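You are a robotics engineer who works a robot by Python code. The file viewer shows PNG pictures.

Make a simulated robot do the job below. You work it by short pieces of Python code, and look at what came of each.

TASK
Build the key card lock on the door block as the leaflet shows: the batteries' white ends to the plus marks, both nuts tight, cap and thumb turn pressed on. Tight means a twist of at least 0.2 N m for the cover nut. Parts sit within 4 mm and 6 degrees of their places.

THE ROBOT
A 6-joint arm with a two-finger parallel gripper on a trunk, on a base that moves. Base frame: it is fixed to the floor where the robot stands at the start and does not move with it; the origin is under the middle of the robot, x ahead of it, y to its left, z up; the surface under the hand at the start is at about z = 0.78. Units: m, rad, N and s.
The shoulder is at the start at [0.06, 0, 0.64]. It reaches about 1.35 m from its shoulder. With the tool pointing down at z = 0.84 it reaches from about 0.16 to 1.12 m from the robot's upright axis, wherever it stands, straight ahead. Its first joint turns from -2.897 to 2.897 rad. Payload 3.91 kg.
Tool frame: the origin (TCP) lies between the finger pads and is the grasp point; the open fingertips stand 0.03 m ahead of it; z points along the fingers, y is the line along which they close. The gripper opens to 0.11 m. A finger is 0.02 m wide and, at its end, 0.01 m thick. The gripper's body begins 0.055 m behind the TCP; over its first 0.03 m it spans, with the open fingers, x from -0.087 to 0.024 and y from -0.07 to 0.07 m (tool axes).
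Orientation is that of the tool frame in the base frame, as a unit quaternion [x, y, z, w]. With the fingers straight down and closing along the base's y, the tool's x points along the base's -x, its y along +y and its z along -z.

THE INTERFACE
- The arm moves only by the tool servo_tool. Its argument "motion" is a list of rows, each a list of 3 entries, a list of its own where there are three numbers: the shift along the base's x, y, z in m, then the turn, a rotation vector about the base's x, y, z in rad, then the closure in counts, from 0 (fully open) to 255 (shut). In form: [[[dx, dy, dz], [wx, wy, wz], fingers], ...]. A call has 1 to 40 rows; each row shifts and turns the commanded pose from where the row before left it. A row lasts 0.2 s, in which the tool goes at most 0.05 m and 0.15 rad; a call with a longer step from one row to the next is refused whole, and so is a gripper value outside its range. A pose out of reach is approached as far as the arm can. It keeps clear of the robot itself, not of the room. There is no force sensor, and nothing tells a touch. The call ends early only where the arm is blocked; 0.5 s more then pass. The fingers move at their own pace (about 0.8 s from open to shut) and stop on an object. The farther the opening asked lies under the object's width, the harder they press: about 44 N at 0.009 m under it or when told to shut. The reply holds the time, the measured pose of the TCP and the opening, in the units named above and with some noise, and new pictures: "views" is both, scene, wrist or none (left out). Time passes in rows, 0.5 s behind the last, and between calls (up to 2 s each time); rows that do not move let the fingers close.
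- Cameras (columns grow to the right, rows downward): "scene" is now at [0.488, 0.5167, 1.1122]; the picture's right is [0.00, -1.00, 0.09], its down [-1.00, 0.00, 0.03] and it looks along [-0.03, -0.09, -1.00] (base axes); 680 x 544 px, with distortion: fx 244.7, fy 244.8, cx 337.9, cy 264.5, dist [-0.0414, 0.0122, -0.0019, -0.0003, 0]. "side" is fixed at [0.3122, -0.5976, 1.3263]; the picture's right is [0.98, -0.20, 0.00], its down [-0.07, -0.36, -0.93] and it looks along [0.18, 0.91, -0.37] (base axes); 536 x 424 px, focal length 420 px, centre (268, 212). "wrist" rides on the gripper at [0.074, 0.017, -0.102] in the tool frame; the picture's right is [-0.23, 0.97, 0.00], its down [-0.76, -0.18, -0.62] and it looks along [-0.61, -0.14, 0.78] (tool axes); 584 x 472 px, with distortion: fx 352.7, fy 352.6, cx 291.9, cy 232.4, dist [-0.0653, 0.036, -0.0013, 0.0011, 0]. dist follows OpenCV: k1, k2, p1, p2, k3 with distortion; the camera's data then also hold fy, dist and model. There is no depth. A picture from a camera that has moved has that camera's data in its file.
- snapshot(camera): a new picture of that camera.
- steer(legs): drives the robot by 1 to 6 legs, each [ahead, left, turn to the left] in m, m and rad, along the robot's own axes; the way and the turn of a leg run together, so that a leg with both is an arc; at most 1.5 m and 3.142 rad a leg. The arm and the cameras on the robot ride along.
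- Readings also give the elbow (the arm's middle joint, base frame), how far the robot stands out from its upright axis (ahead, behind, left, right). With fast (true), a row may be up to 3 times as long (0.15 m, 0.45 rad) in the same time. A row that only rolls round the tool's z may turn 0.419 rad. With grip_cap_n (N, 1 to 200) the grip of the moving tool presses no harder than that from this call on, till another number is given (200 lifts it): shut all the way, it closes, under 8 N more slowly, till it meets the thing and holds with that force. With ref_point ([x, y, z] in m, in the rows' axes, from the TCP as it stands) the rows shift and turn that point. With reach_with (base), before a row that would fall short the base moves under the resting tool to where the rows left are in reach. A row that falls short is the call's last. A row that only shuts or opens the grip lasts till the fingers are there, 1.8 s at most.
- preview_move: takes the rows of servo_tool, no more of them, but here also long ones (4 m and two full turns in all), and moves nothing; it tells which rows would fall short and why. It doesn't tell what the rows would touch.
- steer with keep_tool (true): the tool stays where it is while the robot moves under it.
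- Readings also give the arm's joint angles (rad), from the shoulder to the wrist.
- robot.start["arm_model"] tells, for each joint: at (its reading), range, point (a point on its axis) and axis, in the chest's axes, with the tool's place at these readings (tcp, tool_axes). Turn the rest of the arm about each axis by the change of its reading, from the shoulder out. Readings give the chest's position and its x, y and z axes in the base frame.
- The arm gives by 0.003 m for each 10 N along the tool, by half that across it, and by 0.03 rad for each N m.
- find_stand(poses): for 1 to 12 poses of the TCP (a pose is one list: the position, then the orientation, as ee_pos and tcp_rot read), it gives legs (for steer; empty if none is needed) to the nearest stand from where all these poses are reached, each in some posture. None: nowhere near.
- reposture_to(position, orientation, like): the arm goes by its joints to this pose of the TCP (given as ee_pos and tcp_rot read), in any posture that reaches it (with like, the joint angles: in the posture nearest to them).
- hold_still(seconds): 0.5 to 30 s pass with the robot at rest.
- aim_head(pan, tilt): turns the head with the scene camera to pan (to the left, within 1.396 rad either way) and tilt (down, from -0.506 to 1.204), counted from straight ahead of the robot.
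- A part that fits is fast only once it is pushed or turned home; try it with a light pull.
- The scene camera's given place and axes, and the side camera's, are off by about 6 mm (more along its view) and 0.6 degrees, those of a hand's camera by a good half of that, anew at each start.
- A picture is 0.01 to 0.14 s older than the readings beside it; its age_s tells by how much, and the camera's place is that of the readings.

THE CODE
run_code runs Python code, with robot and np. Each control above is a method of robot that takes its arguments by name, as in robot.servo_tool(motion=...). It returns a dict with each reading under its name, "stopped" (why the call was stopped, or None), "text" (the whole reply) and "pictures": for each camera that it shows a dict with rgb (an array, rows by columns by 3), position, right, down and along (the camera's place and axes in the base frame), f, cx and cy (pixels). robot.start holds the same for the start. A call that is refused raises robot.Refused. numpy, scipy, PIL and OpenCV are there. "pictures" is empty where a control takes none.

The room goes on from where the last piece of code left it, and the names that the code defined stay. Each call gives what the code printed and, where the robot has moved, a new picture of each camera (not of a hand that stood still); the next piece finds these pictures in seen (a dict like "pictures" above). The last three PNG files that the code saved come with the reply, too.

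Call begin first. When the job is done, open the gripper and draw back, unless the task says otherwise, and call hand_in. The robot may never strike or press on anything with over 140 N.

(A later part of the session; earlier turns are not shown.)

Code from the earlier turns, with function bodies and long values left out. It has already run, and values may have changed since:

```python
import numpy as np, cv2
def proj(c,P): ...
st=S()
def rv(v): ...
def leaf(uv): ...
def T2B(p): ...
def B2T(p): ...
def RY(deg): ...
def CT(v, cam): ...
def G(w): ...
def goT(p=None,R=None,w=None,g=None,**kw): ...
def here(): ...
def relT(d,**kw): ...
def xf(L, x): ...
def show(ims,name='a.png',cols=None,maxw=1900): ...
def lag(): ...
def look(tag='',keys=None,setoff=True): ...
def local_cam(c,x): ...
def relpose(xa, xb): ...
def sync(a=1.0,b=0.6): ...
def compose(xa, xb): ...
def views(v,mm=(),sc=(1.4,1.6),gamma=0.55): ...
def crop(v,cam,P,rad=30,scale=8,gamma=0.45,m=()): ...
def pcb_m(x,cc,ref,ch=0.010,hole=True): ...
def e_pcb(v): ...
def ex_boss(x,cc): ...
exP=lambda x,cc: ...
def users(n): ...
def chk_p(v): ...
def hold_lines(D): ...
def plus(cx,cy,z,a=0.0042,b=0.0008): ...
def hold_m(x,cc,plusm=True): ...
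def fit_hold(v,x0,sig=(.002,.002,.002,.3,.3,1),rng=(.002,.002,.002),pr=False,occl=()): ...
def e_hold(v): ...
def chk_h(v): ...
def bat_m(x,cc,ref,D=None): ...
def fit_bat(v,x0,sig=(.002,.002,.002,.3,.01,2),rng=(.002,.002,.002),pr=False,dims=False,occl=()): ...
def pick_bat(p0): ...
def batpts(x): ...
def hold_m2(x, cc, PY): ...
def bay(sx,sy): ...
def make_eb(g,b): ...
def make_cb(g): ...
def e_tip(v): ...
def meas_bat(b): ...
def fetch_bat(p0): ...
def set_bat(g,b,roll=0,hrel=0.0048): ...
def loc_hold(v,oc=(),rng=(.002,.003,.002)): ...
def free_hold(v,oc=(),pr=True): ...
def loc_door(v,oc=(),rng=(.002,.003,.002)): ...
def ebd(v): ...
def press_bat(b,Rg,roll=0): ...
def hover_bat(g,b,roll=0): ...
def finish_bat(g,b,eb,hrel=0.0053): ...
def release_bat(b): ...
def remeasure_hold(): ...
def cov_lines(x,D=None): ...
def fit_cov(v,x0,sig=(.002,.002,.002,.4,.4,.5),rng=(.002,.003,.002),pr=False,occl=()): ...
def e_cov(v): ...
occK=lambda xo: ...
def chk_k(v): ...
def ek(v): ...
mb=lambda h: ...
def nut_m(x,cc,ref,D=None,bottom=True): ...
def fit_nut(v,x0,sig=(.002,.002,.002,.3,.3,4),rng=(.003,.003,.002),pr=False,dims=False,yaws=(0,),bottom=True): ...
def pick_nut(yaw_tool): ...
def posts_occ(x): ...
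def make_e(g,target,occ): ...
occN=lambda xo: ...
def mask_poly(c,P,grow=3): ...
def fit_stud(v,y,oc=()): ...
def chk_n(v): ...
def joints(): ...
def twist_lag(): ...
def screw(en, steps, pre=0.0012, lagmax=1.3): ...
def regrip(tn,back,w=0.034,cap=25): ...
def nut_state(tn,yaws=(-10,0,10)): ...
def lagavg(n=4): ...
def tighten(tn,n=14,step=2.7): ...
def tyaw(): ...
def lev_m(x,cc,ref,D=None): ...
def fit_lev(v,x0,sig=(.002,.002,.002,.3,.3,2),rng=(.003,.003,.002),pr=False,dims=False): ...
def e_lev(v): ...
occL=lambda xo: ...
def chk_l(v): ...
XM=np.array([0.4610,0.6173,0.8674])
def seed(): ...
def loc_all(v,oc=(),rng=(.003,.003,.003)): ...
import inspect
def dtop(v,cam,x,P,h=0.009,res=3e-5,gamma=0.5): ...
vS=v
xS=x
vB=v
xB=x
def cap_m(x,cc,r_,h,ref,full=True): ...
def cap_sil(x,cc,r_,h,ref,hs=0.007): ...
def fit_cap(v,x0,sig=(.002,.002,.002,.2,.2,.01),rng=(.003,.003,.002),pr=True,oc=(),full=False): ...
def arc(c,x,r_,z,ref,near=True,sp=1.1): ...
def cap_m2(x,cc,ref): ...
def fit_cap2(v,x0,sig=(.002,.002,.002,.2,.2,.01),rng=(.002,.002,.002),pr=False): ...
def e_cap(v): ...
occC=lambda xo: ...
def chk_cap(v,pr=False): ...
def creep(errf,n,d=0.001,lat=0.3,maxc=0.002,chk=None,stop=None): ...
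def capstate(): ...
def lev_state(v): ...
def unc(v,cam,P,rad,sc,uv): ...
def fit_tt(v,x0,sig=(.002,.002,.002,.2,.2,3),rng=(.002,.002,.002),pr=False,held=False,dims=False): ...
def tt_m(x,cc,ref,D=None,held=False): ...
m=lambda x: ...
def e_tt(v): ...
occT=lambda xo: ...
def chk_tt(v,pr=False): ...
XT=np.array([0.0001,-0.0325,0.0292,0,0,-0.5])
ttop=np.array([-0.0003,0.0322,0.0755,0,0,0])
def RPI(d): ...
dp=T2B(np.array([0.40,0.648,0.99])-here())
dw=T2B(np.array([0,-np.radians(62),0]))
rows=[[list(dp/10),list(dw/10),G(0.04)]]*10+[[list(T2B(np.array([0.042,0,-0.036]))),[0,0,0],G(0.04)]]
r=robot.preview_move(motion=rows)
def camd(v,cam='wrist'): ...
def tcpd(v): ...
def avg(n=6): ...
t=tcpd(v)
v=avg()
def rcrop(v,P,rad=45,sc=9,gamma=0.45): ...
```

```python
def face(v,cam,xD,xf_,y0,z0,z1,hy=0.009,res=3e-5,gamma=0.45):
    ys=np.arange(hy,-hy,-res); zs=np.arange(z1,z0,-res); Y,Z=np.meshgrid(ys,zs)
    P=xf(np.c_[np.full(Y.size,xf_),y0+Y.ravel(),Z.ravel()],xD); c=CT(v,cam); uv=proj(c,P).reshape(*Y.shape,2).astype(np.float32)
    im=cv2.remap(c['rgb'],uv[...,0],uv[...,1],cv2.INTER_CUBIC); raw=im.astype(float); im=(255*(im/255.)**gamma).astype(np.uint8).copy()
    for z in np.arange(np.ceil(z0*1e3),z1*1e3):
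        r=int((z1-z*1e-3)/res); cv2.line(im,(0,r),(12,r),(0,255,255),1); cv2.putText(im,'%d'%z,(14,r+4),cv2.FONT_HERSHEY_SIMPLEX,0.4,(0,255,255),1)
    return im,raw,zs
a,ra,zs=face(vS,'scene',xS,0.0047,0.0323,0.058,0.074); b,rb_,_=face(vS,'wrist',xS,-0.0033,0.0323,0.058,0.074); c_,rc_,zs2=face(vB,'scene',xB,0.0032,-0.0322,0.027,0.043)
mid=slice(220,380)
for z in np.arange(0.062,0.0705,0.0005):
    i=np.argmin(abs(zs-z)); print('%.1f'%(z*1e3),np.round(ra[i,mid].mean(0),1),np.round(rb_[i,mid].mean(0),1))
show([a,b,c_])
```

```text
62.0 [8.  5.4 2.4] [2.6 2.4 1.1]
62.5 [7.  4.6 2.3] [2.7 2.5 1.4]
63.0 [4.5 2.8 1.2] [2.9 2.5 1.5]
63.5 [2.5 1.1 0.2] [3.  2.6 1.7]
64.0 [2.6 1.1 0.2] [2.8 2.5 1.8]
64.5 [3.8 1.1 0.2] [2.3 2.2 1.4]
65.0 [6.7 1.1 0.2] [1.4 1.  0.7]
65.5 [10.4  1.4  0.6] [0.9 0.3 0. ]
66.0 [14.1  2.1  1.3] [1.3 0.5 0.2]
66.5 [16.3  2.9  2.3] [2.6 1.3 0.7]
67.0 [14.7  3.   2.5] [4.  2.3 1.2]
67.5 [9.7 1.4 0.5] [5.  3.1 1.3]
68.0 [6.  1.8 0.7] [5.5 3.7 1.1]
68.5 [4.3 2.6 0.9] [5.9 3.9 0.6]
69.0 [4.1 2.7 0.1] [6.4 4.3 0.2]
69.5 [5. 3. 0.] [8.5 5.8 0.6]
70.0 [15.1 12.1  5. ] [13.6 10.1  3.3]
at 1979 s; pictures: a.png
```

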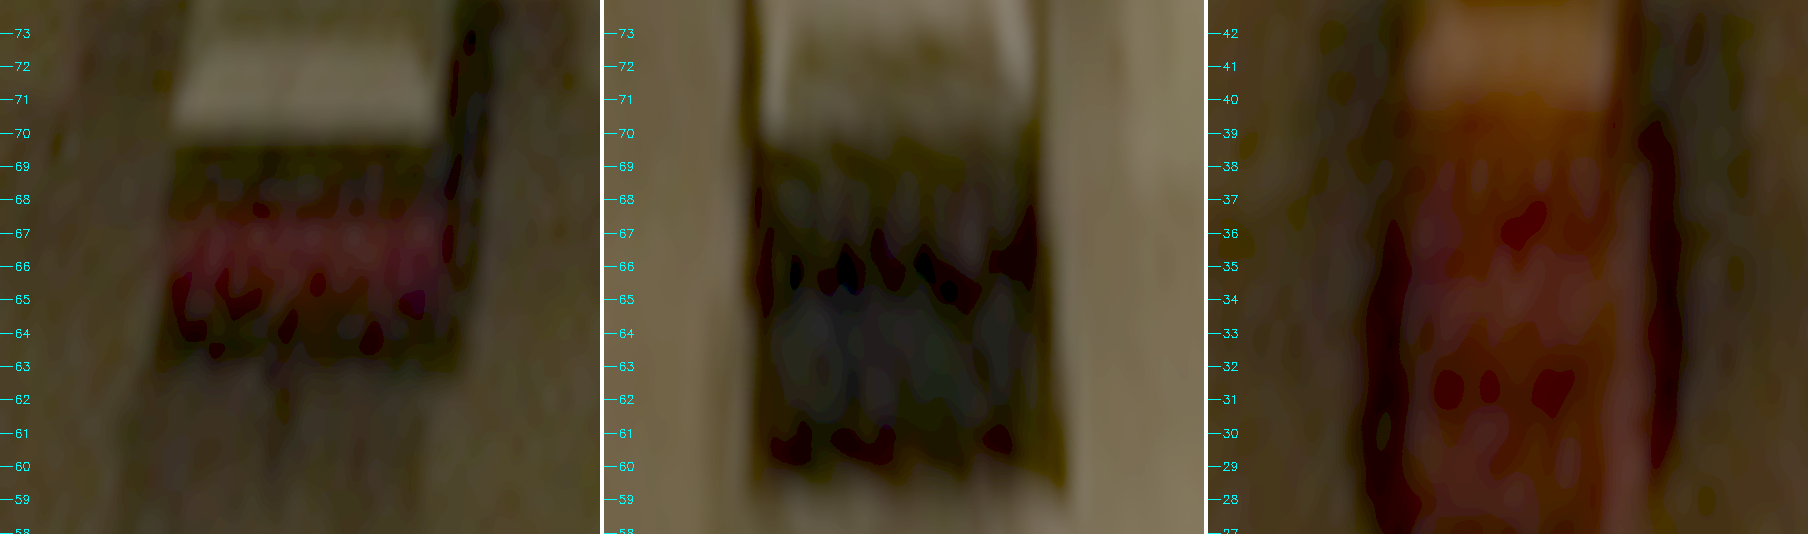

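```python
for tx in (-0.031,-0.0208):
    v=look(); loc_all(v); t=tcpd(v); relT([tx-t[0],0.0322-t[1],0.0880-t[2]],v=0.003,wait=2,q=True)
v=look(); loc_all(v); t=tcpd(v); print(t*1e3,v['fq'])
for k in range(3):
    if abs(t[1]-0.0322)<0.0005 and abs(t[0]+0.0208)<0.0008 and abs(t[2]-0.088)<0.0007: break
    relT(0.7*np.array([-0.0208-t[0],0.0322-t[1],0.0880-t[2]]),v=0.003,wait=2,q=True); v=look(); loc_all(v); t=tcpd(v); print(t*1e3,v['fq'])
show([rcrop(v,[0,0.032,0.065],60,7),crop(v,'scene',xf([[0,0.032,0.07]],v['xd'])[0],90,4.6,0.6)])
```

```text
[-20.6483  32.3489  87.1386] (461, np.float64(0.11001275911268255), np.float64(0.9718004338394793))
[-20.5459  33.1525  88.5621] (459, np.float64(0.10408202592682023), np.float64(0.9912854030501089))
[-20.4809  31.8371  87.9847] (458, np.float64(0.0912491821520604), np.float64(0.9956331877729258))
at 1984 s; pictures: scene, wrist, side, a.png
```

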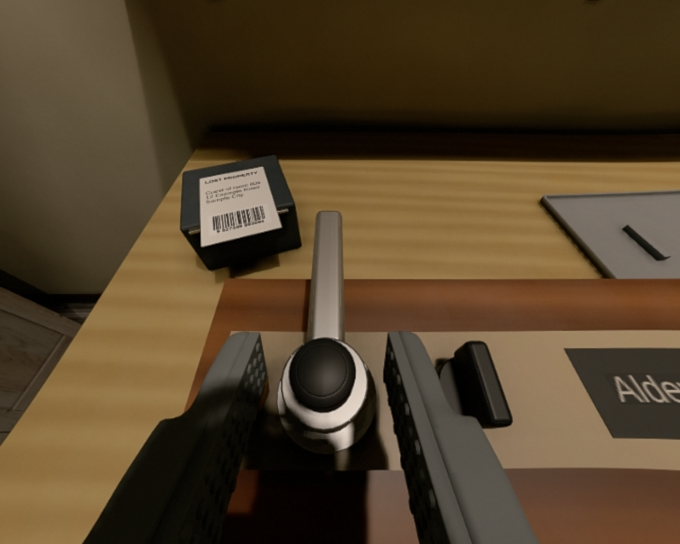

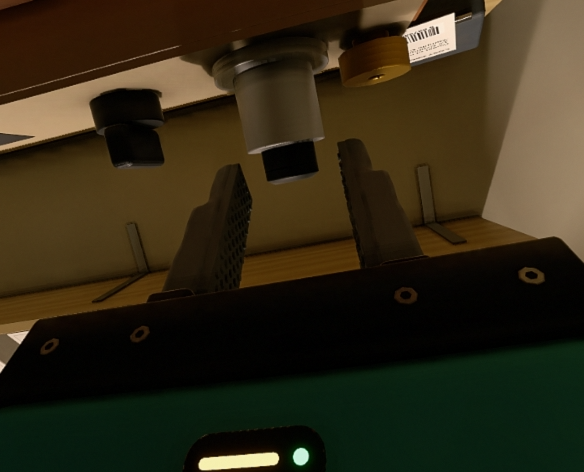

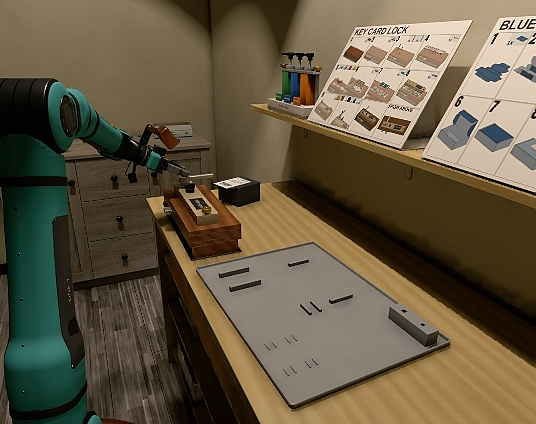

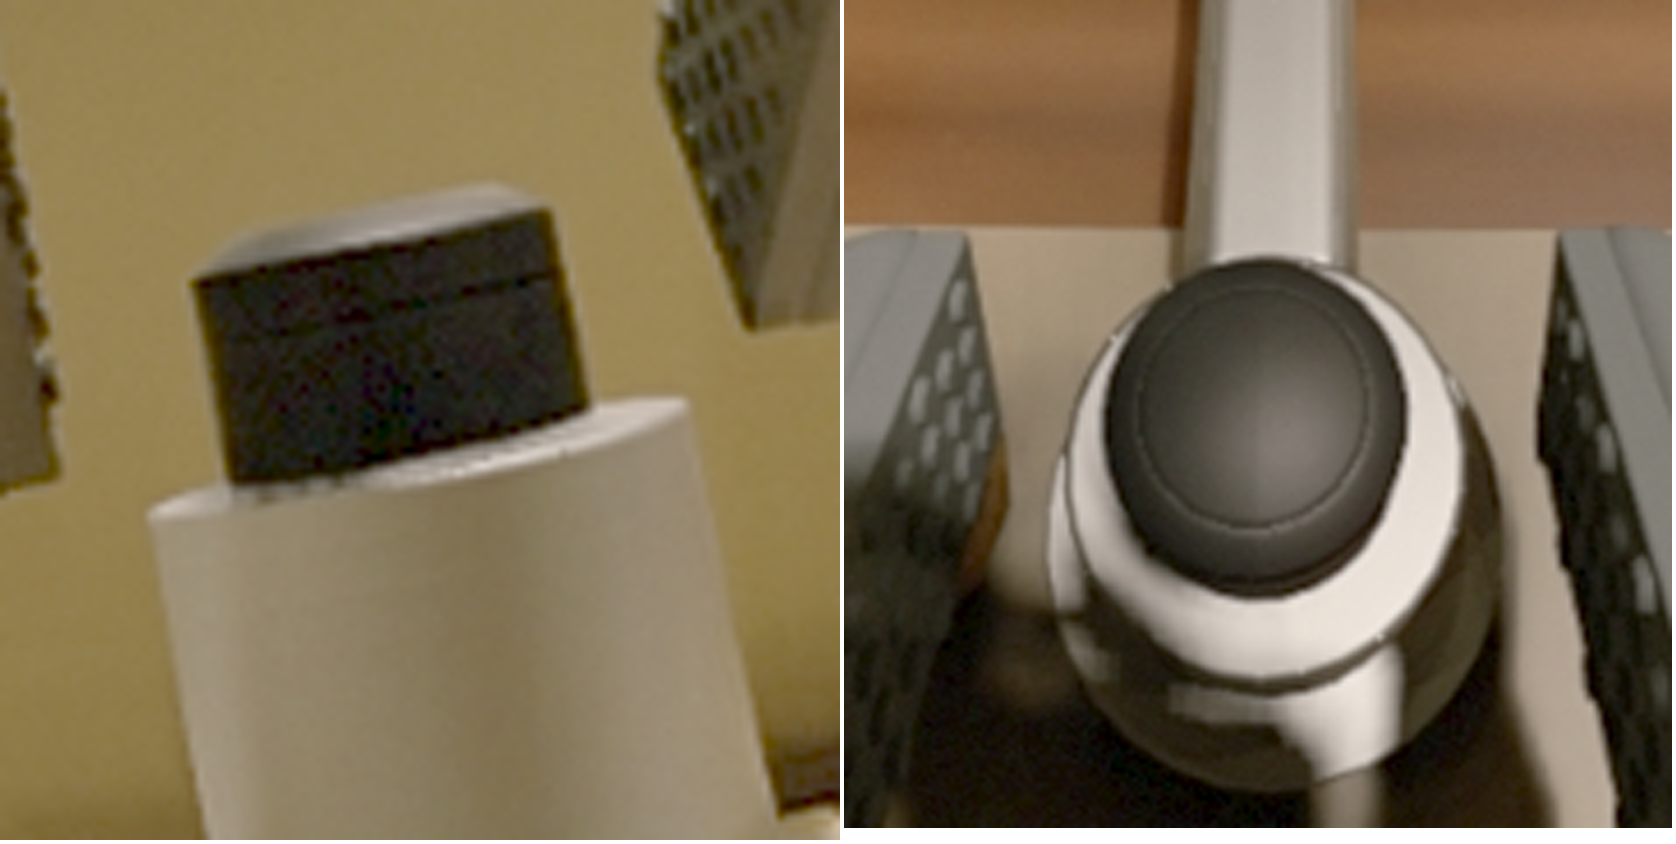

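```python
goT(w=0.027,wait=2,grip_cap_n=8,q=True); goT(g=255,wait=6,grip_cap_n=8)
v=look(); loc_all(v); t0=tcpd(v); print(t0*1e3)
for k in range(12):
    t=tcpd(v); relT([0.3*(t0[0]-t[0]),0.3*(t0[1]-t[1]),0.0005 if t[2]-t0[2]<0.0018 else 0.0003],v=0.001,wait=2,q=True); v=look(); loc_all(v); t=tcpd(v); print(np.round((t-t0)*1e3,2),np.round(lag()*1e3,1))
    if t[2]-t0[2]>0.0026: break
v=avg(10); loc_all(v); vG=v
a,ra,zs=face(v,'wrist',v['xd'],-0.0045,0.0322,0.058,0.074,hy=0.013,res=4e-5)
show([rcrop(v,[0,0.032,0.065],40,10,0.4),a])
```

```text
t 1987.7 cmd [442.1 649.4 956.4] meas [440.7 650.  956.7] deg [-0.18  0.24 -0.1 ] w 0.0212
[-20.9138  31.9925  88.2448]
[ 0.2  -0.2   0.24] [-1.1  0.3  0. ]
[ 0.17 -0.22  0.37] [-1.2  0.3 -0.4]
[ 0.28 -0.37  0.66] [-1.8 -1.1 -1.2]
[ 0.47 -0.51  1.95] [-1.9 -0.2  0.1]
[ 0.45 -0.52  1.96] [-1.8 -0.5 -0.2]
[-0.33 -0.62  2.19] [-3.  -1.7 -0.9]
[-0.19  0.21  2.54] [-1.8 -0.8 -0.3]
[-0.2   0.21  2.51] [-1.8 -0.7 -0.6]
[-0.21  0.2   2.51] [-1.9 -0.7 -0.9]
[-0.05 -0.04  2.84] [-1.8 -0.8 -0.9]
at 2001 s; pictures: scene, wrist, side, a.png
```

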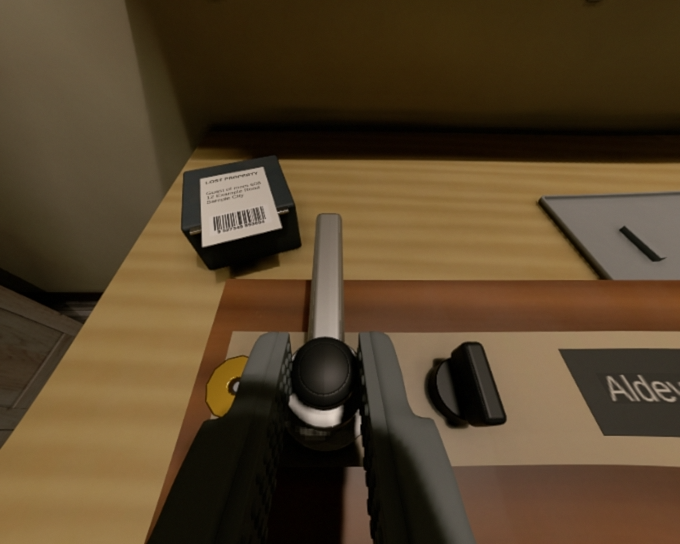

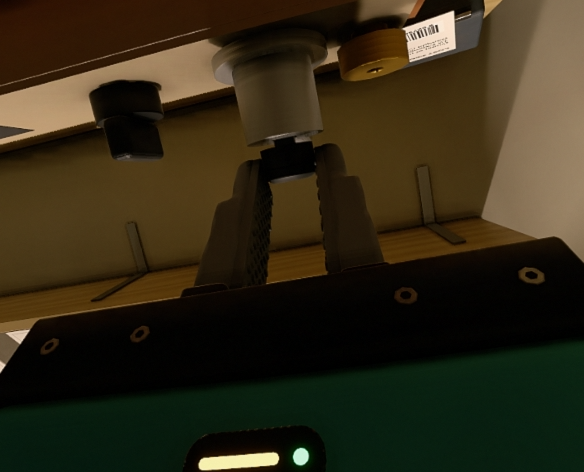

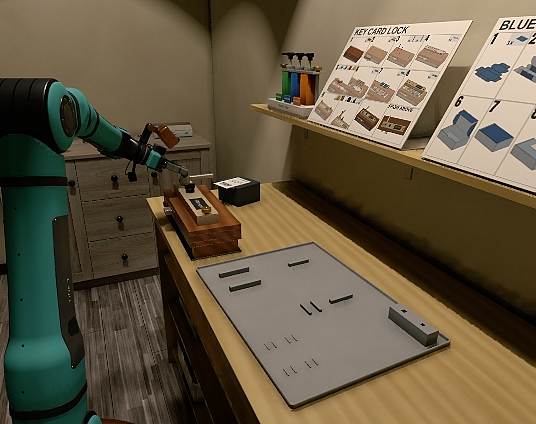

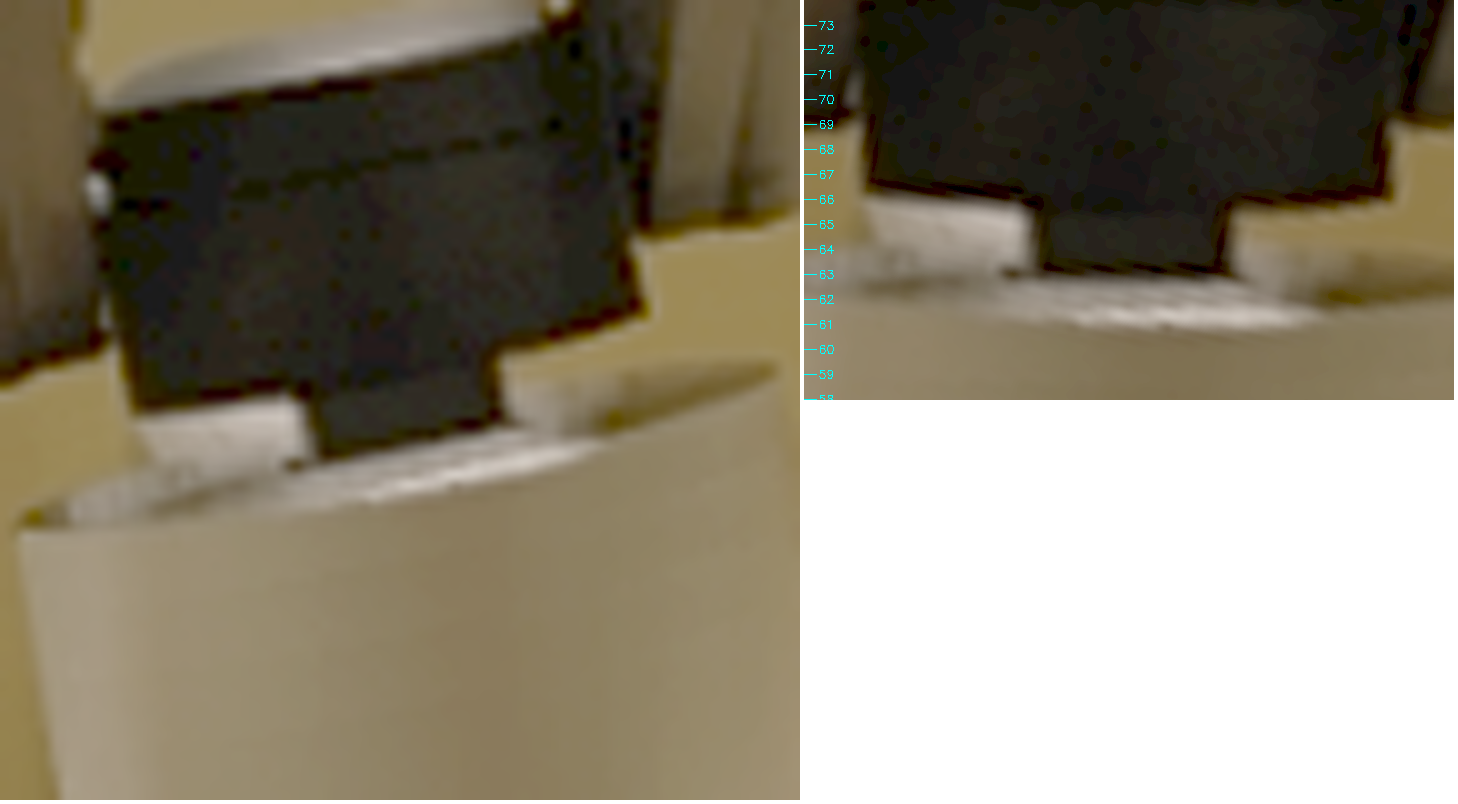

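```python
def avgf(n=20):
    vs=[look() for _ in range(n)]; v=vs[-1]; loc_all(v); v['wf']=np.mean([u['wrist']['rgb'].astype(np.float32) for u in vs],0); return v
def facef(v,xf_=-0.0045,y0=0.0322,z0=0.060,z1=0.070,hy=0.013,res=4e-5):
    ys=np.arange(hy,-hy,-res); zs=np.arange(z1,z0,-res); Y,Z=np.meshgrid(ys,zs)
    P=xf(np.c_[np.full(Y.size,xf_),y0+Y.ravel(),Z.ravel()],v['xd']); uv=proj(CT(v,'wrist'),P).reshape(*Y.shape,2).astype(np.float32)
    return cv2.remap(v['wf'],uv[...,0],uv[...,1],cv2.INTER_LINEAR),ys,zs
def report(v):
    raw,ys,zs=facef(v); mid=abs(ys)<0.0025
    for z in np.arange(0.0625,0.068,0.0004):
        i=np.argmin(abs(zs-z)); print('%.1f'%(z*1e3),np.round(raw[i,mid].mean(0),2))
    im=np.clip(raw*22,0,255).astype(np.uint8); return cv2.resize(im,None,fx=2,fy=2)
v=avgf(20); print((tcpd(v)-t0)*1e3,camd(v)); show([report(v)])
```

```text
[-0.0813 -0.0474  2.8425] [-0.149   0.0473  0.0775]
62.5 [67.95 60.43 51.8 ]
62.9 [24.06 19.6  14.14]
63.3 [4.43 2.55 0.48]
63.7 [3.84 3.18 1.17]
64.1 [3.76 3.42 1.67]
64.5 [3.75 3.4  1.78]
64.9 [3.62 3.17 1.78]
65.3 [2.97 2.58 1.54]
65.7 [1.62 1.29 0.68]
66.1 [1.49 1.09 0.71]
66.5 [1.7  1.2  0.82]
66.9 [1.87 1.32 0.87]
67.3 [1.94 1.33 0.89]
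67.7 [1.94 1.35 0.87]
at 2007 s; pictures: scene, wrist, side, a.png
```

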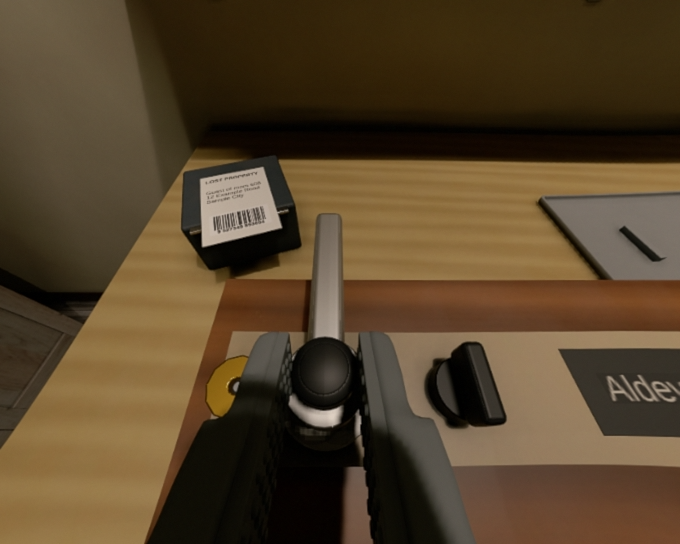

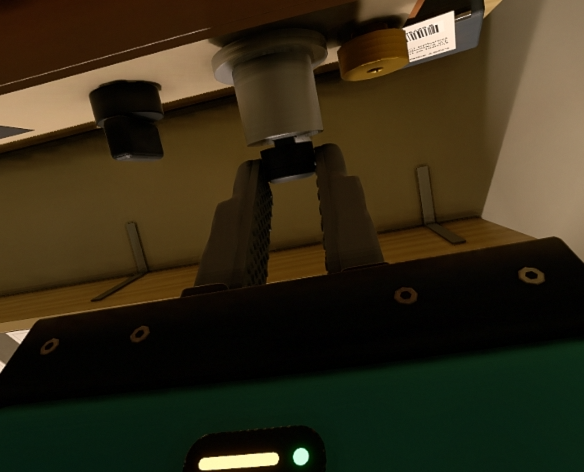

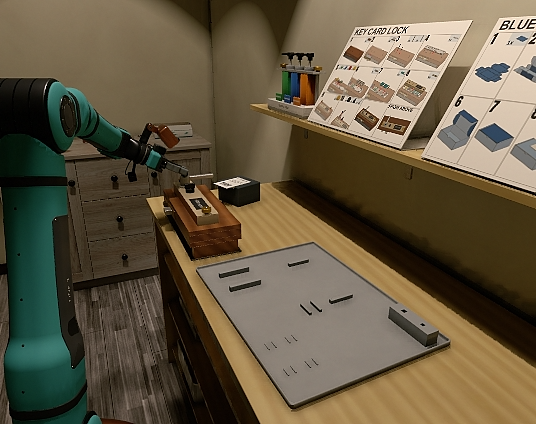

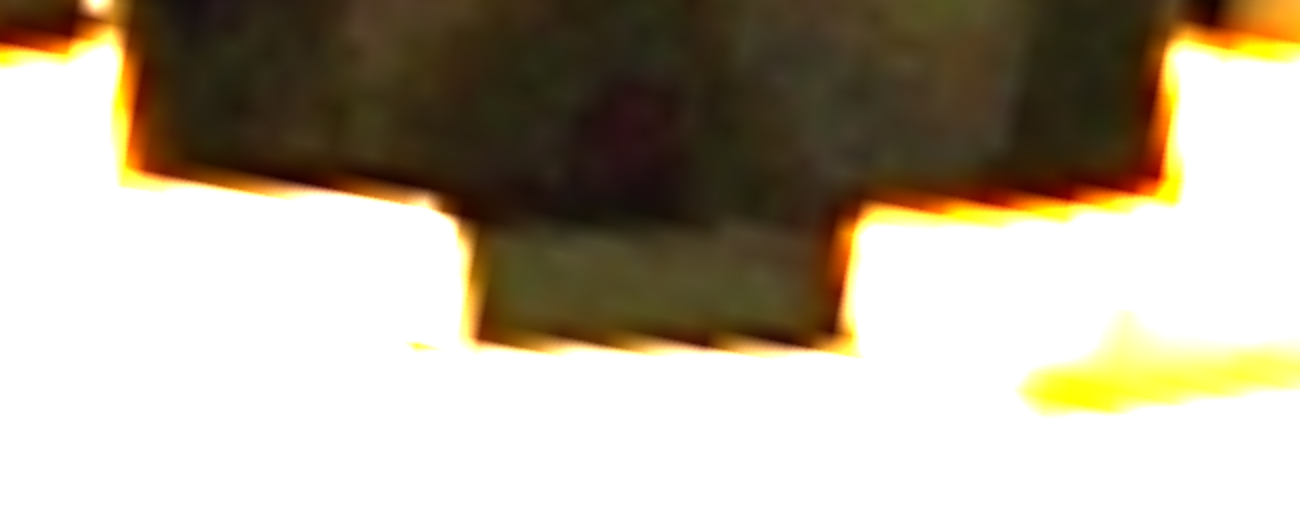

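```python
relT([0,0,-0.0032],v=0.001,wait=2,q=True); v=look(); loc_all(v); print((tcpd(v)-t0)*1e3)
goT(w=0.040,wait=3,q=True); relT([-0.006,0,0.004],v=0.003,wait=1,q=True)
goT(here()+[-0.002,0,-0.002],rv(T2B(np.array([0,-np.radians(8),0])))@st.R,v=0.003,ws=0.03,wait=3); print(joints())
tg=np.array([-0.0232,0.0322,0.0850])
for k in range(6):
    v=look(); loc_all(v); t=tcpd(v); print(t*1e3,np.round(v['fq'],2))
    if max(abs(t-tg)/[0.0008,0.0005,0.0007])<1: break
    assert max(abs(t-tg))<0.012
    relT((0.9 if k==0 else 0.7)*(tg-t),v=0.003,wait=2,q=True)
print(camd(v))
show([rcrop(v,[0,0.032,0.065],60,7),crop(v,'scene',xf([[0,0.032,0.07]],v['xd'])[0],90,4.6,0.6)])
```

```text
[0.2265 0.4704 0.4105]
t 2012.6 cmd [433.9 649.9 959. ] meas [431.4 648.6 958.1] deg [-0.01 -0.03  0.01] w 0.0398
[-86.8  11.5   0.  102.4 -76.8  68.7 108.9]
[-29.1475  32.1047  90.3894] [422.     0.09   0.99]
[-23.3576  32.6567  85.1905] [409.     0.08   0.98]
[-0.148   0.048   0.0532]
at 2014 s; pictures: scene, wrist, side, a.png
```

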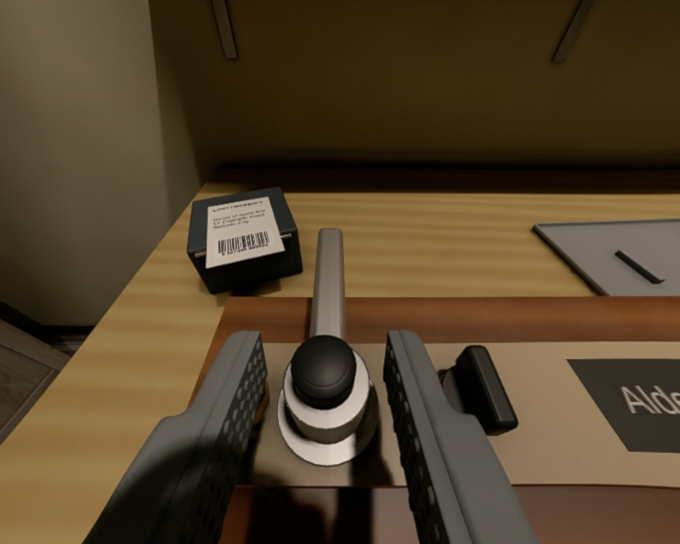

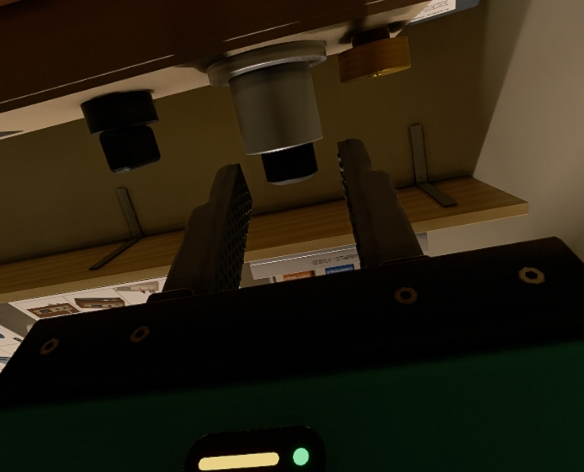

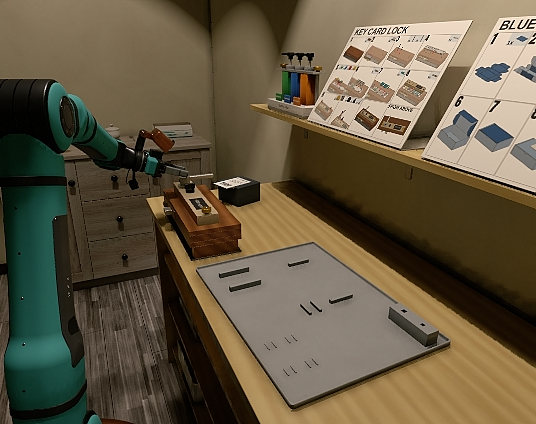

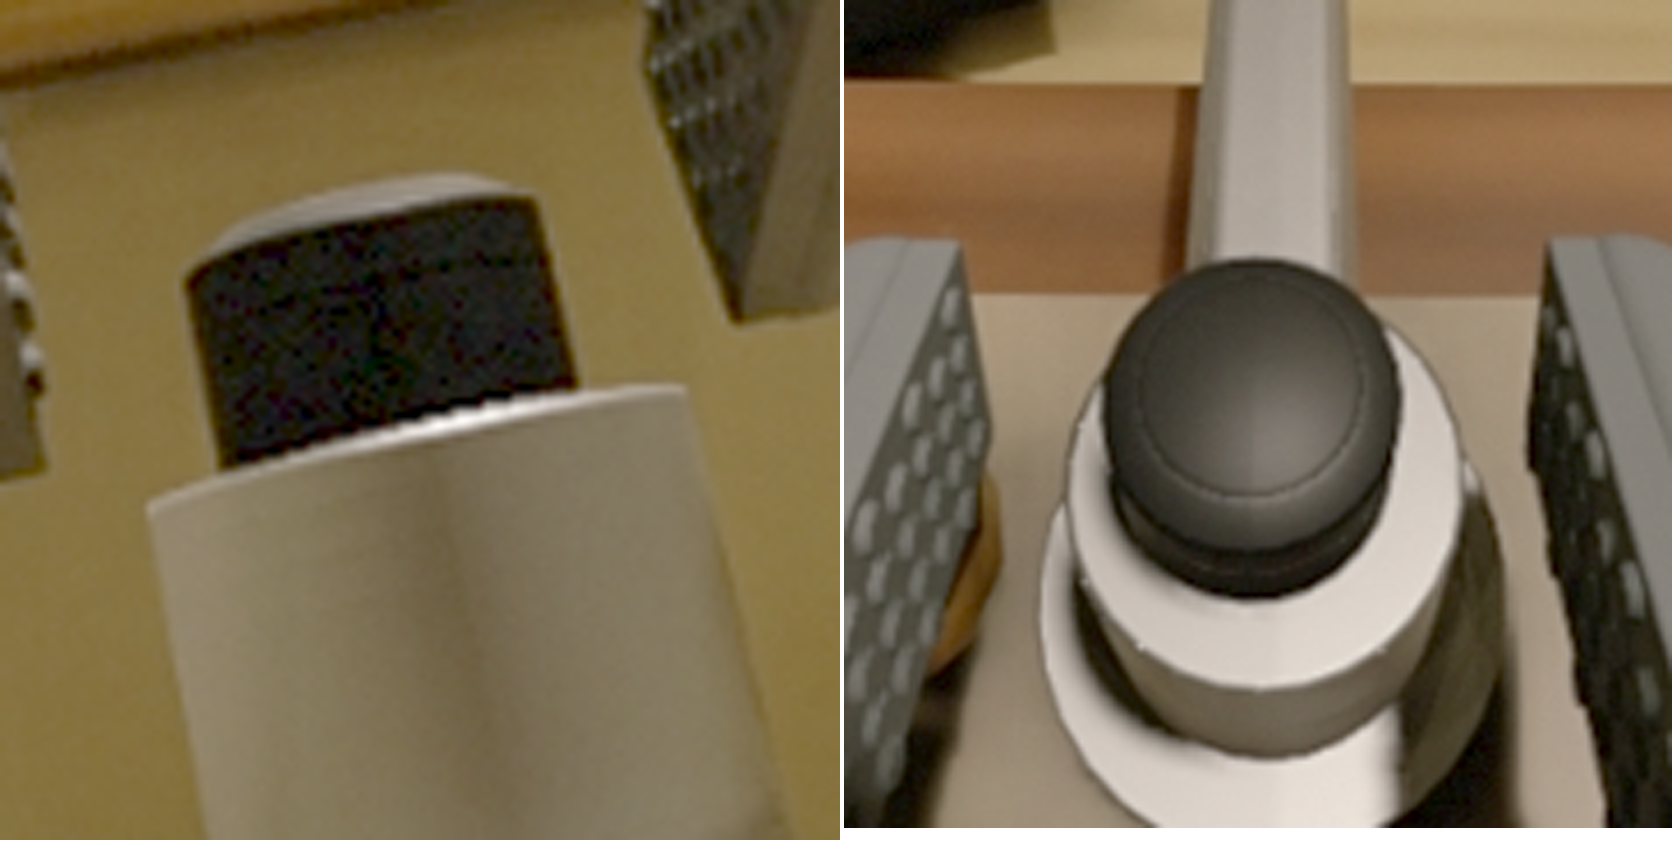

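```python
goT(w=0.027,wait=2,grip_cap_n=8,q=True); goT(g=255,wait=6,grip_cap_n=8)
v=look(); loc_all(v); t0=tcpd(v); print(t0*1e3)
for k in range(18):
    t=tcpd(v); hi=t[2]-t0[2]>0.0016; f_=0 if hi else 0.3
    relT([f_*(t0[0]-t[0]),f_*(0.0322-t[1]),0.0002 if hi else 0.0005],v=0.001,wait=2,q=True); v=look(); loc_all(v); t=tcpd(v); print(np.round((t-t0)*1e3,2),np.round(lag()*1e3,1))
    if t[2]-t0[2]>0.0029: break
v=avgf(24); print((tcpd(v)-t0)*1e3,camd(v)); vG2=v; show([report(v)])
```

```text
t 2018.3 cmd [439.2 650.  954.1] meas [438.  649.8 953.5] deg [ 0.05 -0.03 -0.09] w 0.021
[-23.4106  32.5498  85.1017]
[ 0.17 -0.26  0.35] [-2.6  0.2 -1.2]
[-0.33 -0.67  0.99] [-2.3 -0.7 -1. ]
[-0.21  0.02  1.35] [-2.5  0.2 -1. ]
[-0.04 -0.22  2.7 ] [-1.2 -1.3 -1.6]
[-0.05 -0.21  2.69] [-1.2 -1.3 -1.8]
[-0.03 -0.2   2.69] [-1.2 -1.3 -2. ]
[-0.04 -0.19  2.69] [-1.2 -1.3 -2.2]
[-0.03 -0.21  2.69] [-1.2 -1.3 -2.4]
[-0.05 -0.2   2.69] [-1.2 -1.3 -2.6]
[0.08 0.59 2.97] [-2.3  0.3 -1.8]
[0.0821 0.5627 2.9996] [-0.148   0.0486  0.0561]
62.5 [46.43 35.54 20.52]
62.9 [101.07  89.8   76.8 ]
63.3 [183.   172.51 162.1 ]
63.7 [117.19 109.61 102.49]
64.1 [25.45 21.83 18.44]
64.5 [1.92 0.9  0.37]
64.9 [2.46 1.6  0.54]
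65.3 [2.33 1.77 0.72]
65.7 [2.09 1.71 0.72]
66.1 [2.03 1.76 0.79]
66.5 [2.08 1.8  0.94]
66.9 [1.61 1.4  0.69]
67.3 [1.47 1.35 0.67]
67.7 [1.43 1.4  0.72]
at 2036 s; pictures: scene, wrist, side, a.png
```

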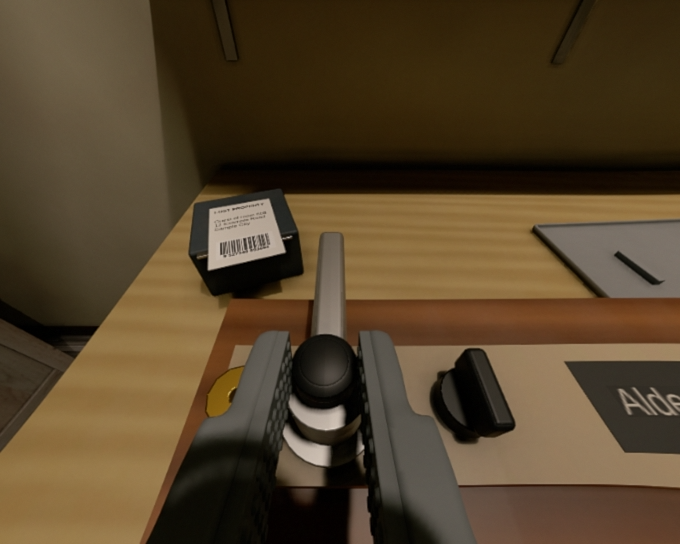

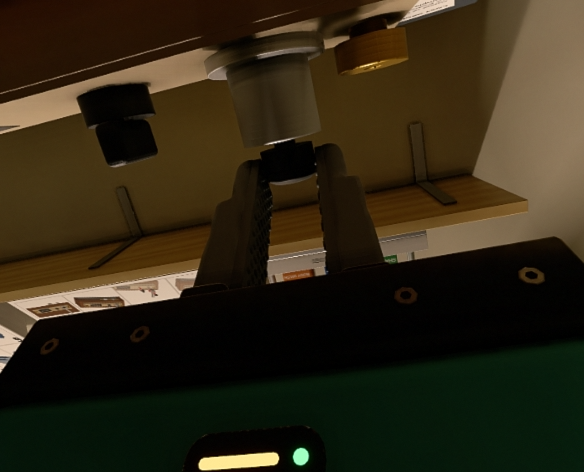

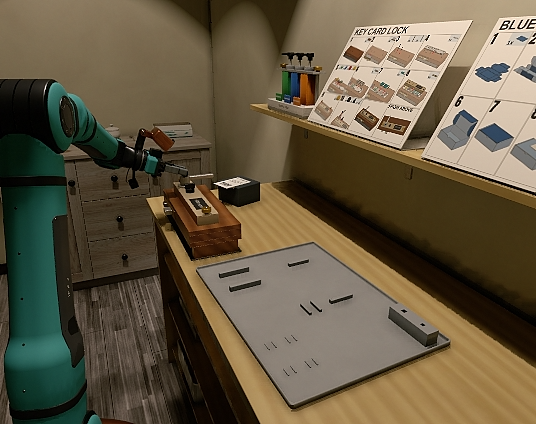

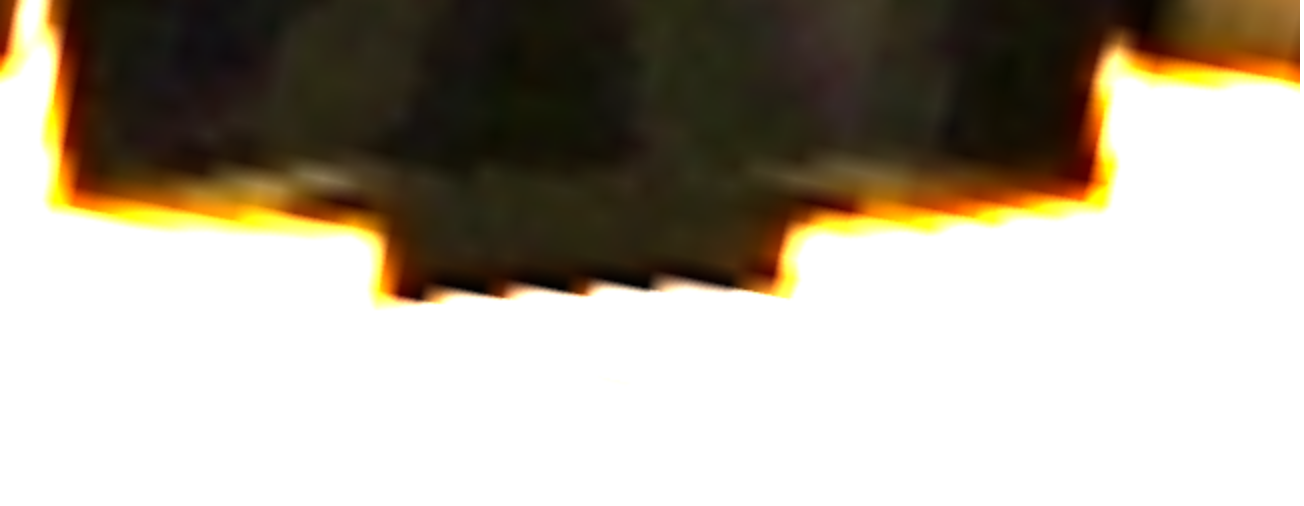

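```python
relT([0,0,-0.0015],v=0.001,wait=1,q=True)
for k in range(10):
    v=look(); loc_all(v); t=tcpd(v); print(np.round((t-t0)*1e3,2),np.round(t[1]*1e3,2),np.round(lag()*1e3,1))
    if t[2]-t0[2]<0.0003: break
    relT([0.4*(t0[0]+0.0005-t[0]),0.5*(0.0320-t[1]),-0.0007],v=0.001,wait=2,q=True)
goT(w=0.040,wait=3,q=True); relT([-0.012,0,0.006],v=0.003,wait=1,q=True); relT([-0.015,0,0.0],v=0.005,wait=2)
v=avg(4); loc_all(v); show([rcrop(v,[0,0.032,0.05],70,6),rcrop(v,[0,-0.032,0.04],50,8)])
```

```text
[-0.64  0.25  1.24] 32.8 [-3.2 -0.2 -2.1]
[-0.32 -0.23  0.94] 32.32 [-3.4 -0.3 -1.8]
[ 0.1  -0.88  1.07] 31.67 [-1.5 -0.3  0.1]
[ 0.16 -0.97  0.48] 31.58 [-1.6 -0.6  0.2]
[ 0.23 -0.71 -0.02] 31.84 [-3.3 -1.  -0. ]
t 2045.0 cmd [413.4 649.7 959. ] meas [411.8 648.7 958.4] deg [ 0.16  0.12 -0.02] w 0.04
at 2046 s; pictures: scene, wrist, side, a.png
```

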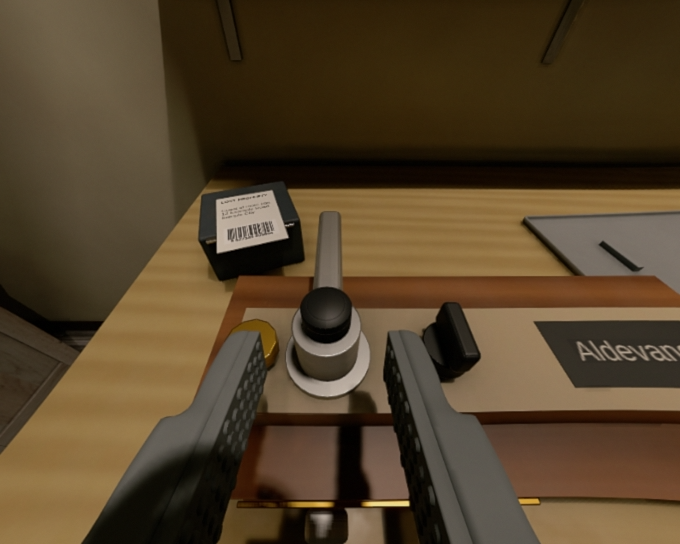

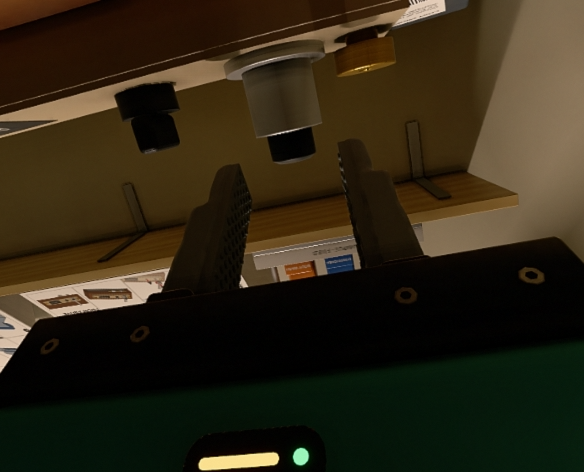

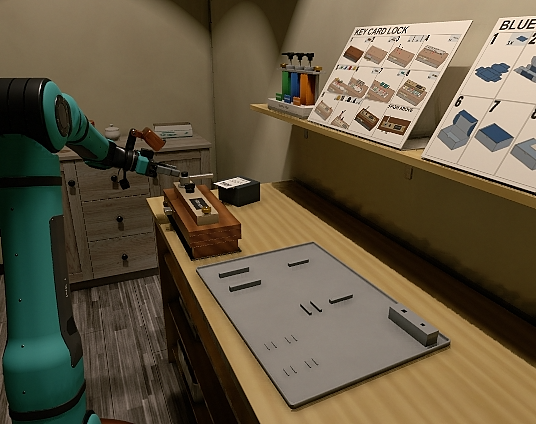

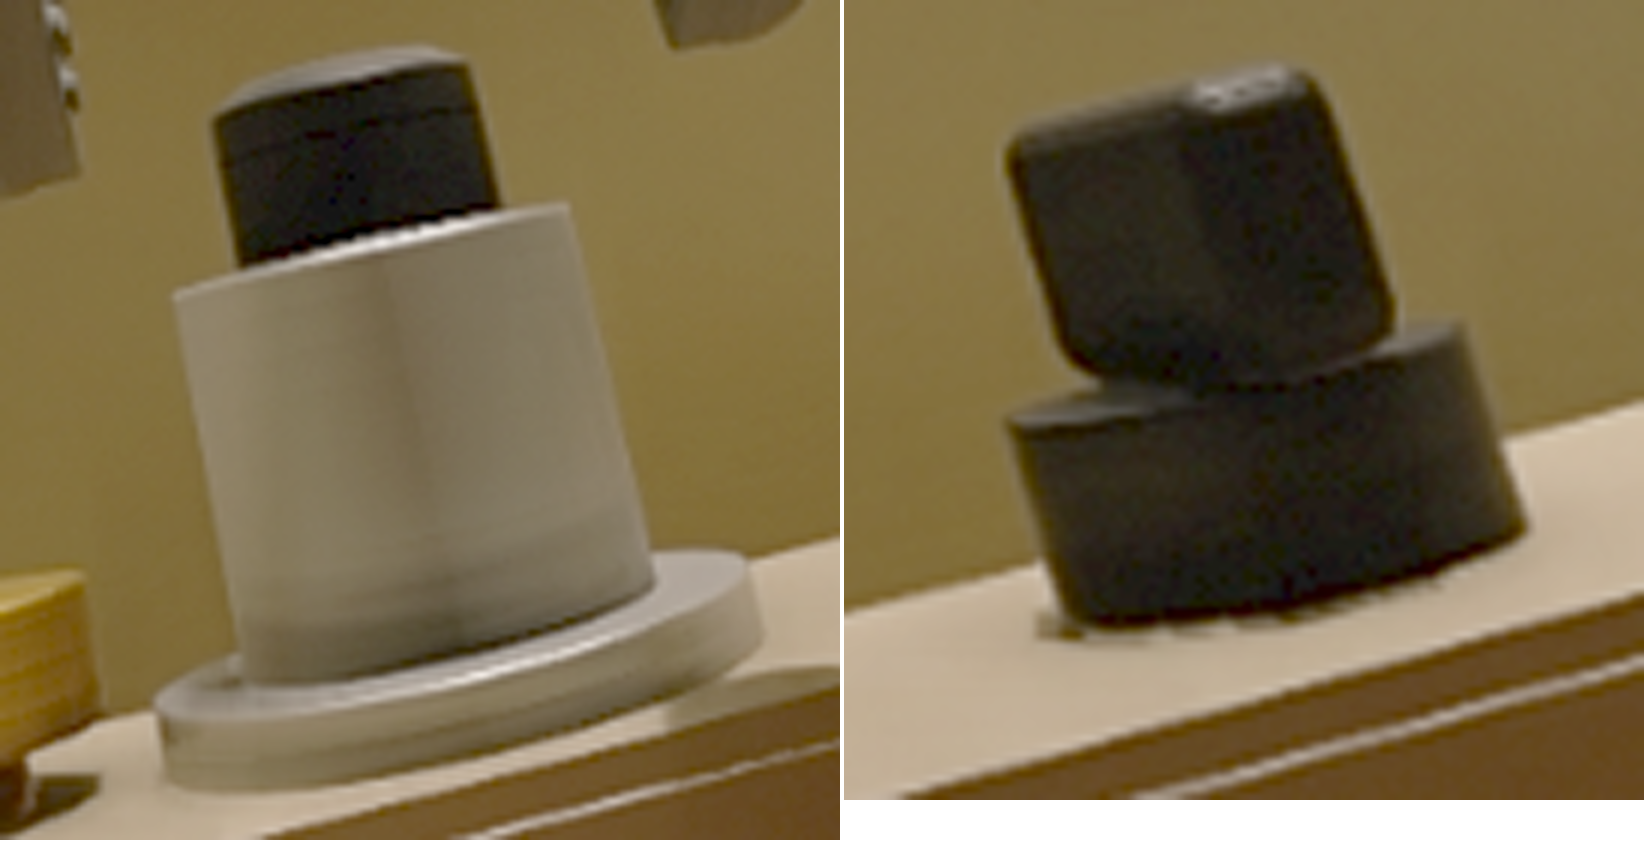

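```python
imn=rcrop(v,[0,0.072,0.036],45,8,0.5)
goT([0.40,0.648,1.0],v=0.01,wait=0,q=True)
goT([0.42,0.648,1.02],RPI(31),v=0.015,ws=0.06,wait=0,q=True)
goT([0.45,0.635,1.025],RY(0),w=0.09,v=0.015,ws=0.06,wait=3); sync(); print(joints())
v=look(); x=loc_all(v); print('door',np.round(B2T(v['mp'])-B2T(v['p'])+x[:3],4),np.round(x[3:],2),'was',XM,v['fq'])
print('lever',lev_state(v))
xc,mm=fit_cap2(v,compose(x,ttop),sig=(.001,.001,.002,2,2,.01),rng=(.001,.001,.001)); r_=relpose(xc,x); print('cap top',np.round(r_[:3]*1e3,2),np.round(r_[3:],1))
xt,mm2=fit_tt(v,compose(x,XT),sig=(.001,.001,.001,1.5,1.5,3),rng=(.001,.001,.001)); r_=relpose(xt,x); print('thumb turn',np.round(r_[:3]*1e3,2),np.round(r_[3:],1))
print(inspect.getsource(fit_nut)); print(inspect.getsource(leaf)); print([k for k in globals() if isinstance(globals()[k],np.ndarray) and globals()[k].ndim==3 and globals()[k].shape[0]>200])
show([imn,crop(v,'scene',xf([[0.02,0.01,0.04]],x)[0],130,3.2,0.6)])
```

```text
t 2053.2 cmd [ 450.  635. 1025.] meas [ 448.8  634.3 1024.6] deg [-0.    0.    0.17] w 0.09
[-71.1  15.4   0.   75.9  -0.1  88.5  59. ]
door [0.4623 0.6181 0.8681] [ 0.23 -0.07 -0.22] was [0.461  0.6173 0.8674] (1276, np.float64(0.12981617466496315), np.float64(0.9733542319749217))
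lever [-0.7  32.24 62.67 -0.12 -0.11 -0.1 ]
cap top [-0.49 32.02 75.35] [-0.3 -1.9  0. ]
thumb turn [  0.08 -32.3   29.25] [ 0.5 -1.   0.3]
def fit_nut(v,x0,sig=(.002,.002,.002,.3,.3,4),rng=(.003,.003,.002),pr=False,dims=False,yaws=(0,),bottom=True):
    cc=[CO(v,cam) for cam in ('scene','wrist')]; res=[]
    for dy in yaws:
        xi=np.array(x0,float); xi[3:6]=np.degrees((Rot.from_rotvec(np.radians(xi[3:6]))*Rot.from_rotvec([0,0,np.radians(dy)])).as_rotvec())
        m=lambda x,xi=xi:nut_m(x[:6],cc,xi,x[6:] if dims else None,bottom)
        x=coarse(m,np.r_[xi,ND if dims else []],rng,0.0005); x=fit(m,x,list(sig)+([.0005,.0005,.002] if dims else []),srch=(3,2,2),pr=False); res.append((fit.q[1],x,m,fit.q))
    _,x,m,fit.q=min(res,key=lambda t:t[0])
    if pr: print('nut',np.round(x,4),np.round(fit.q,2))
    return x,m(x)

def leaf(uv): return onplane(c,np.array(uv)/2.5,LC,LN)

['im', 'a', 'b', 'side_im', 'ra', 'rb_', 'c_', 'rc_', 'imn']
at 2054 s; pictures: scene, wrist, side, a.png
```

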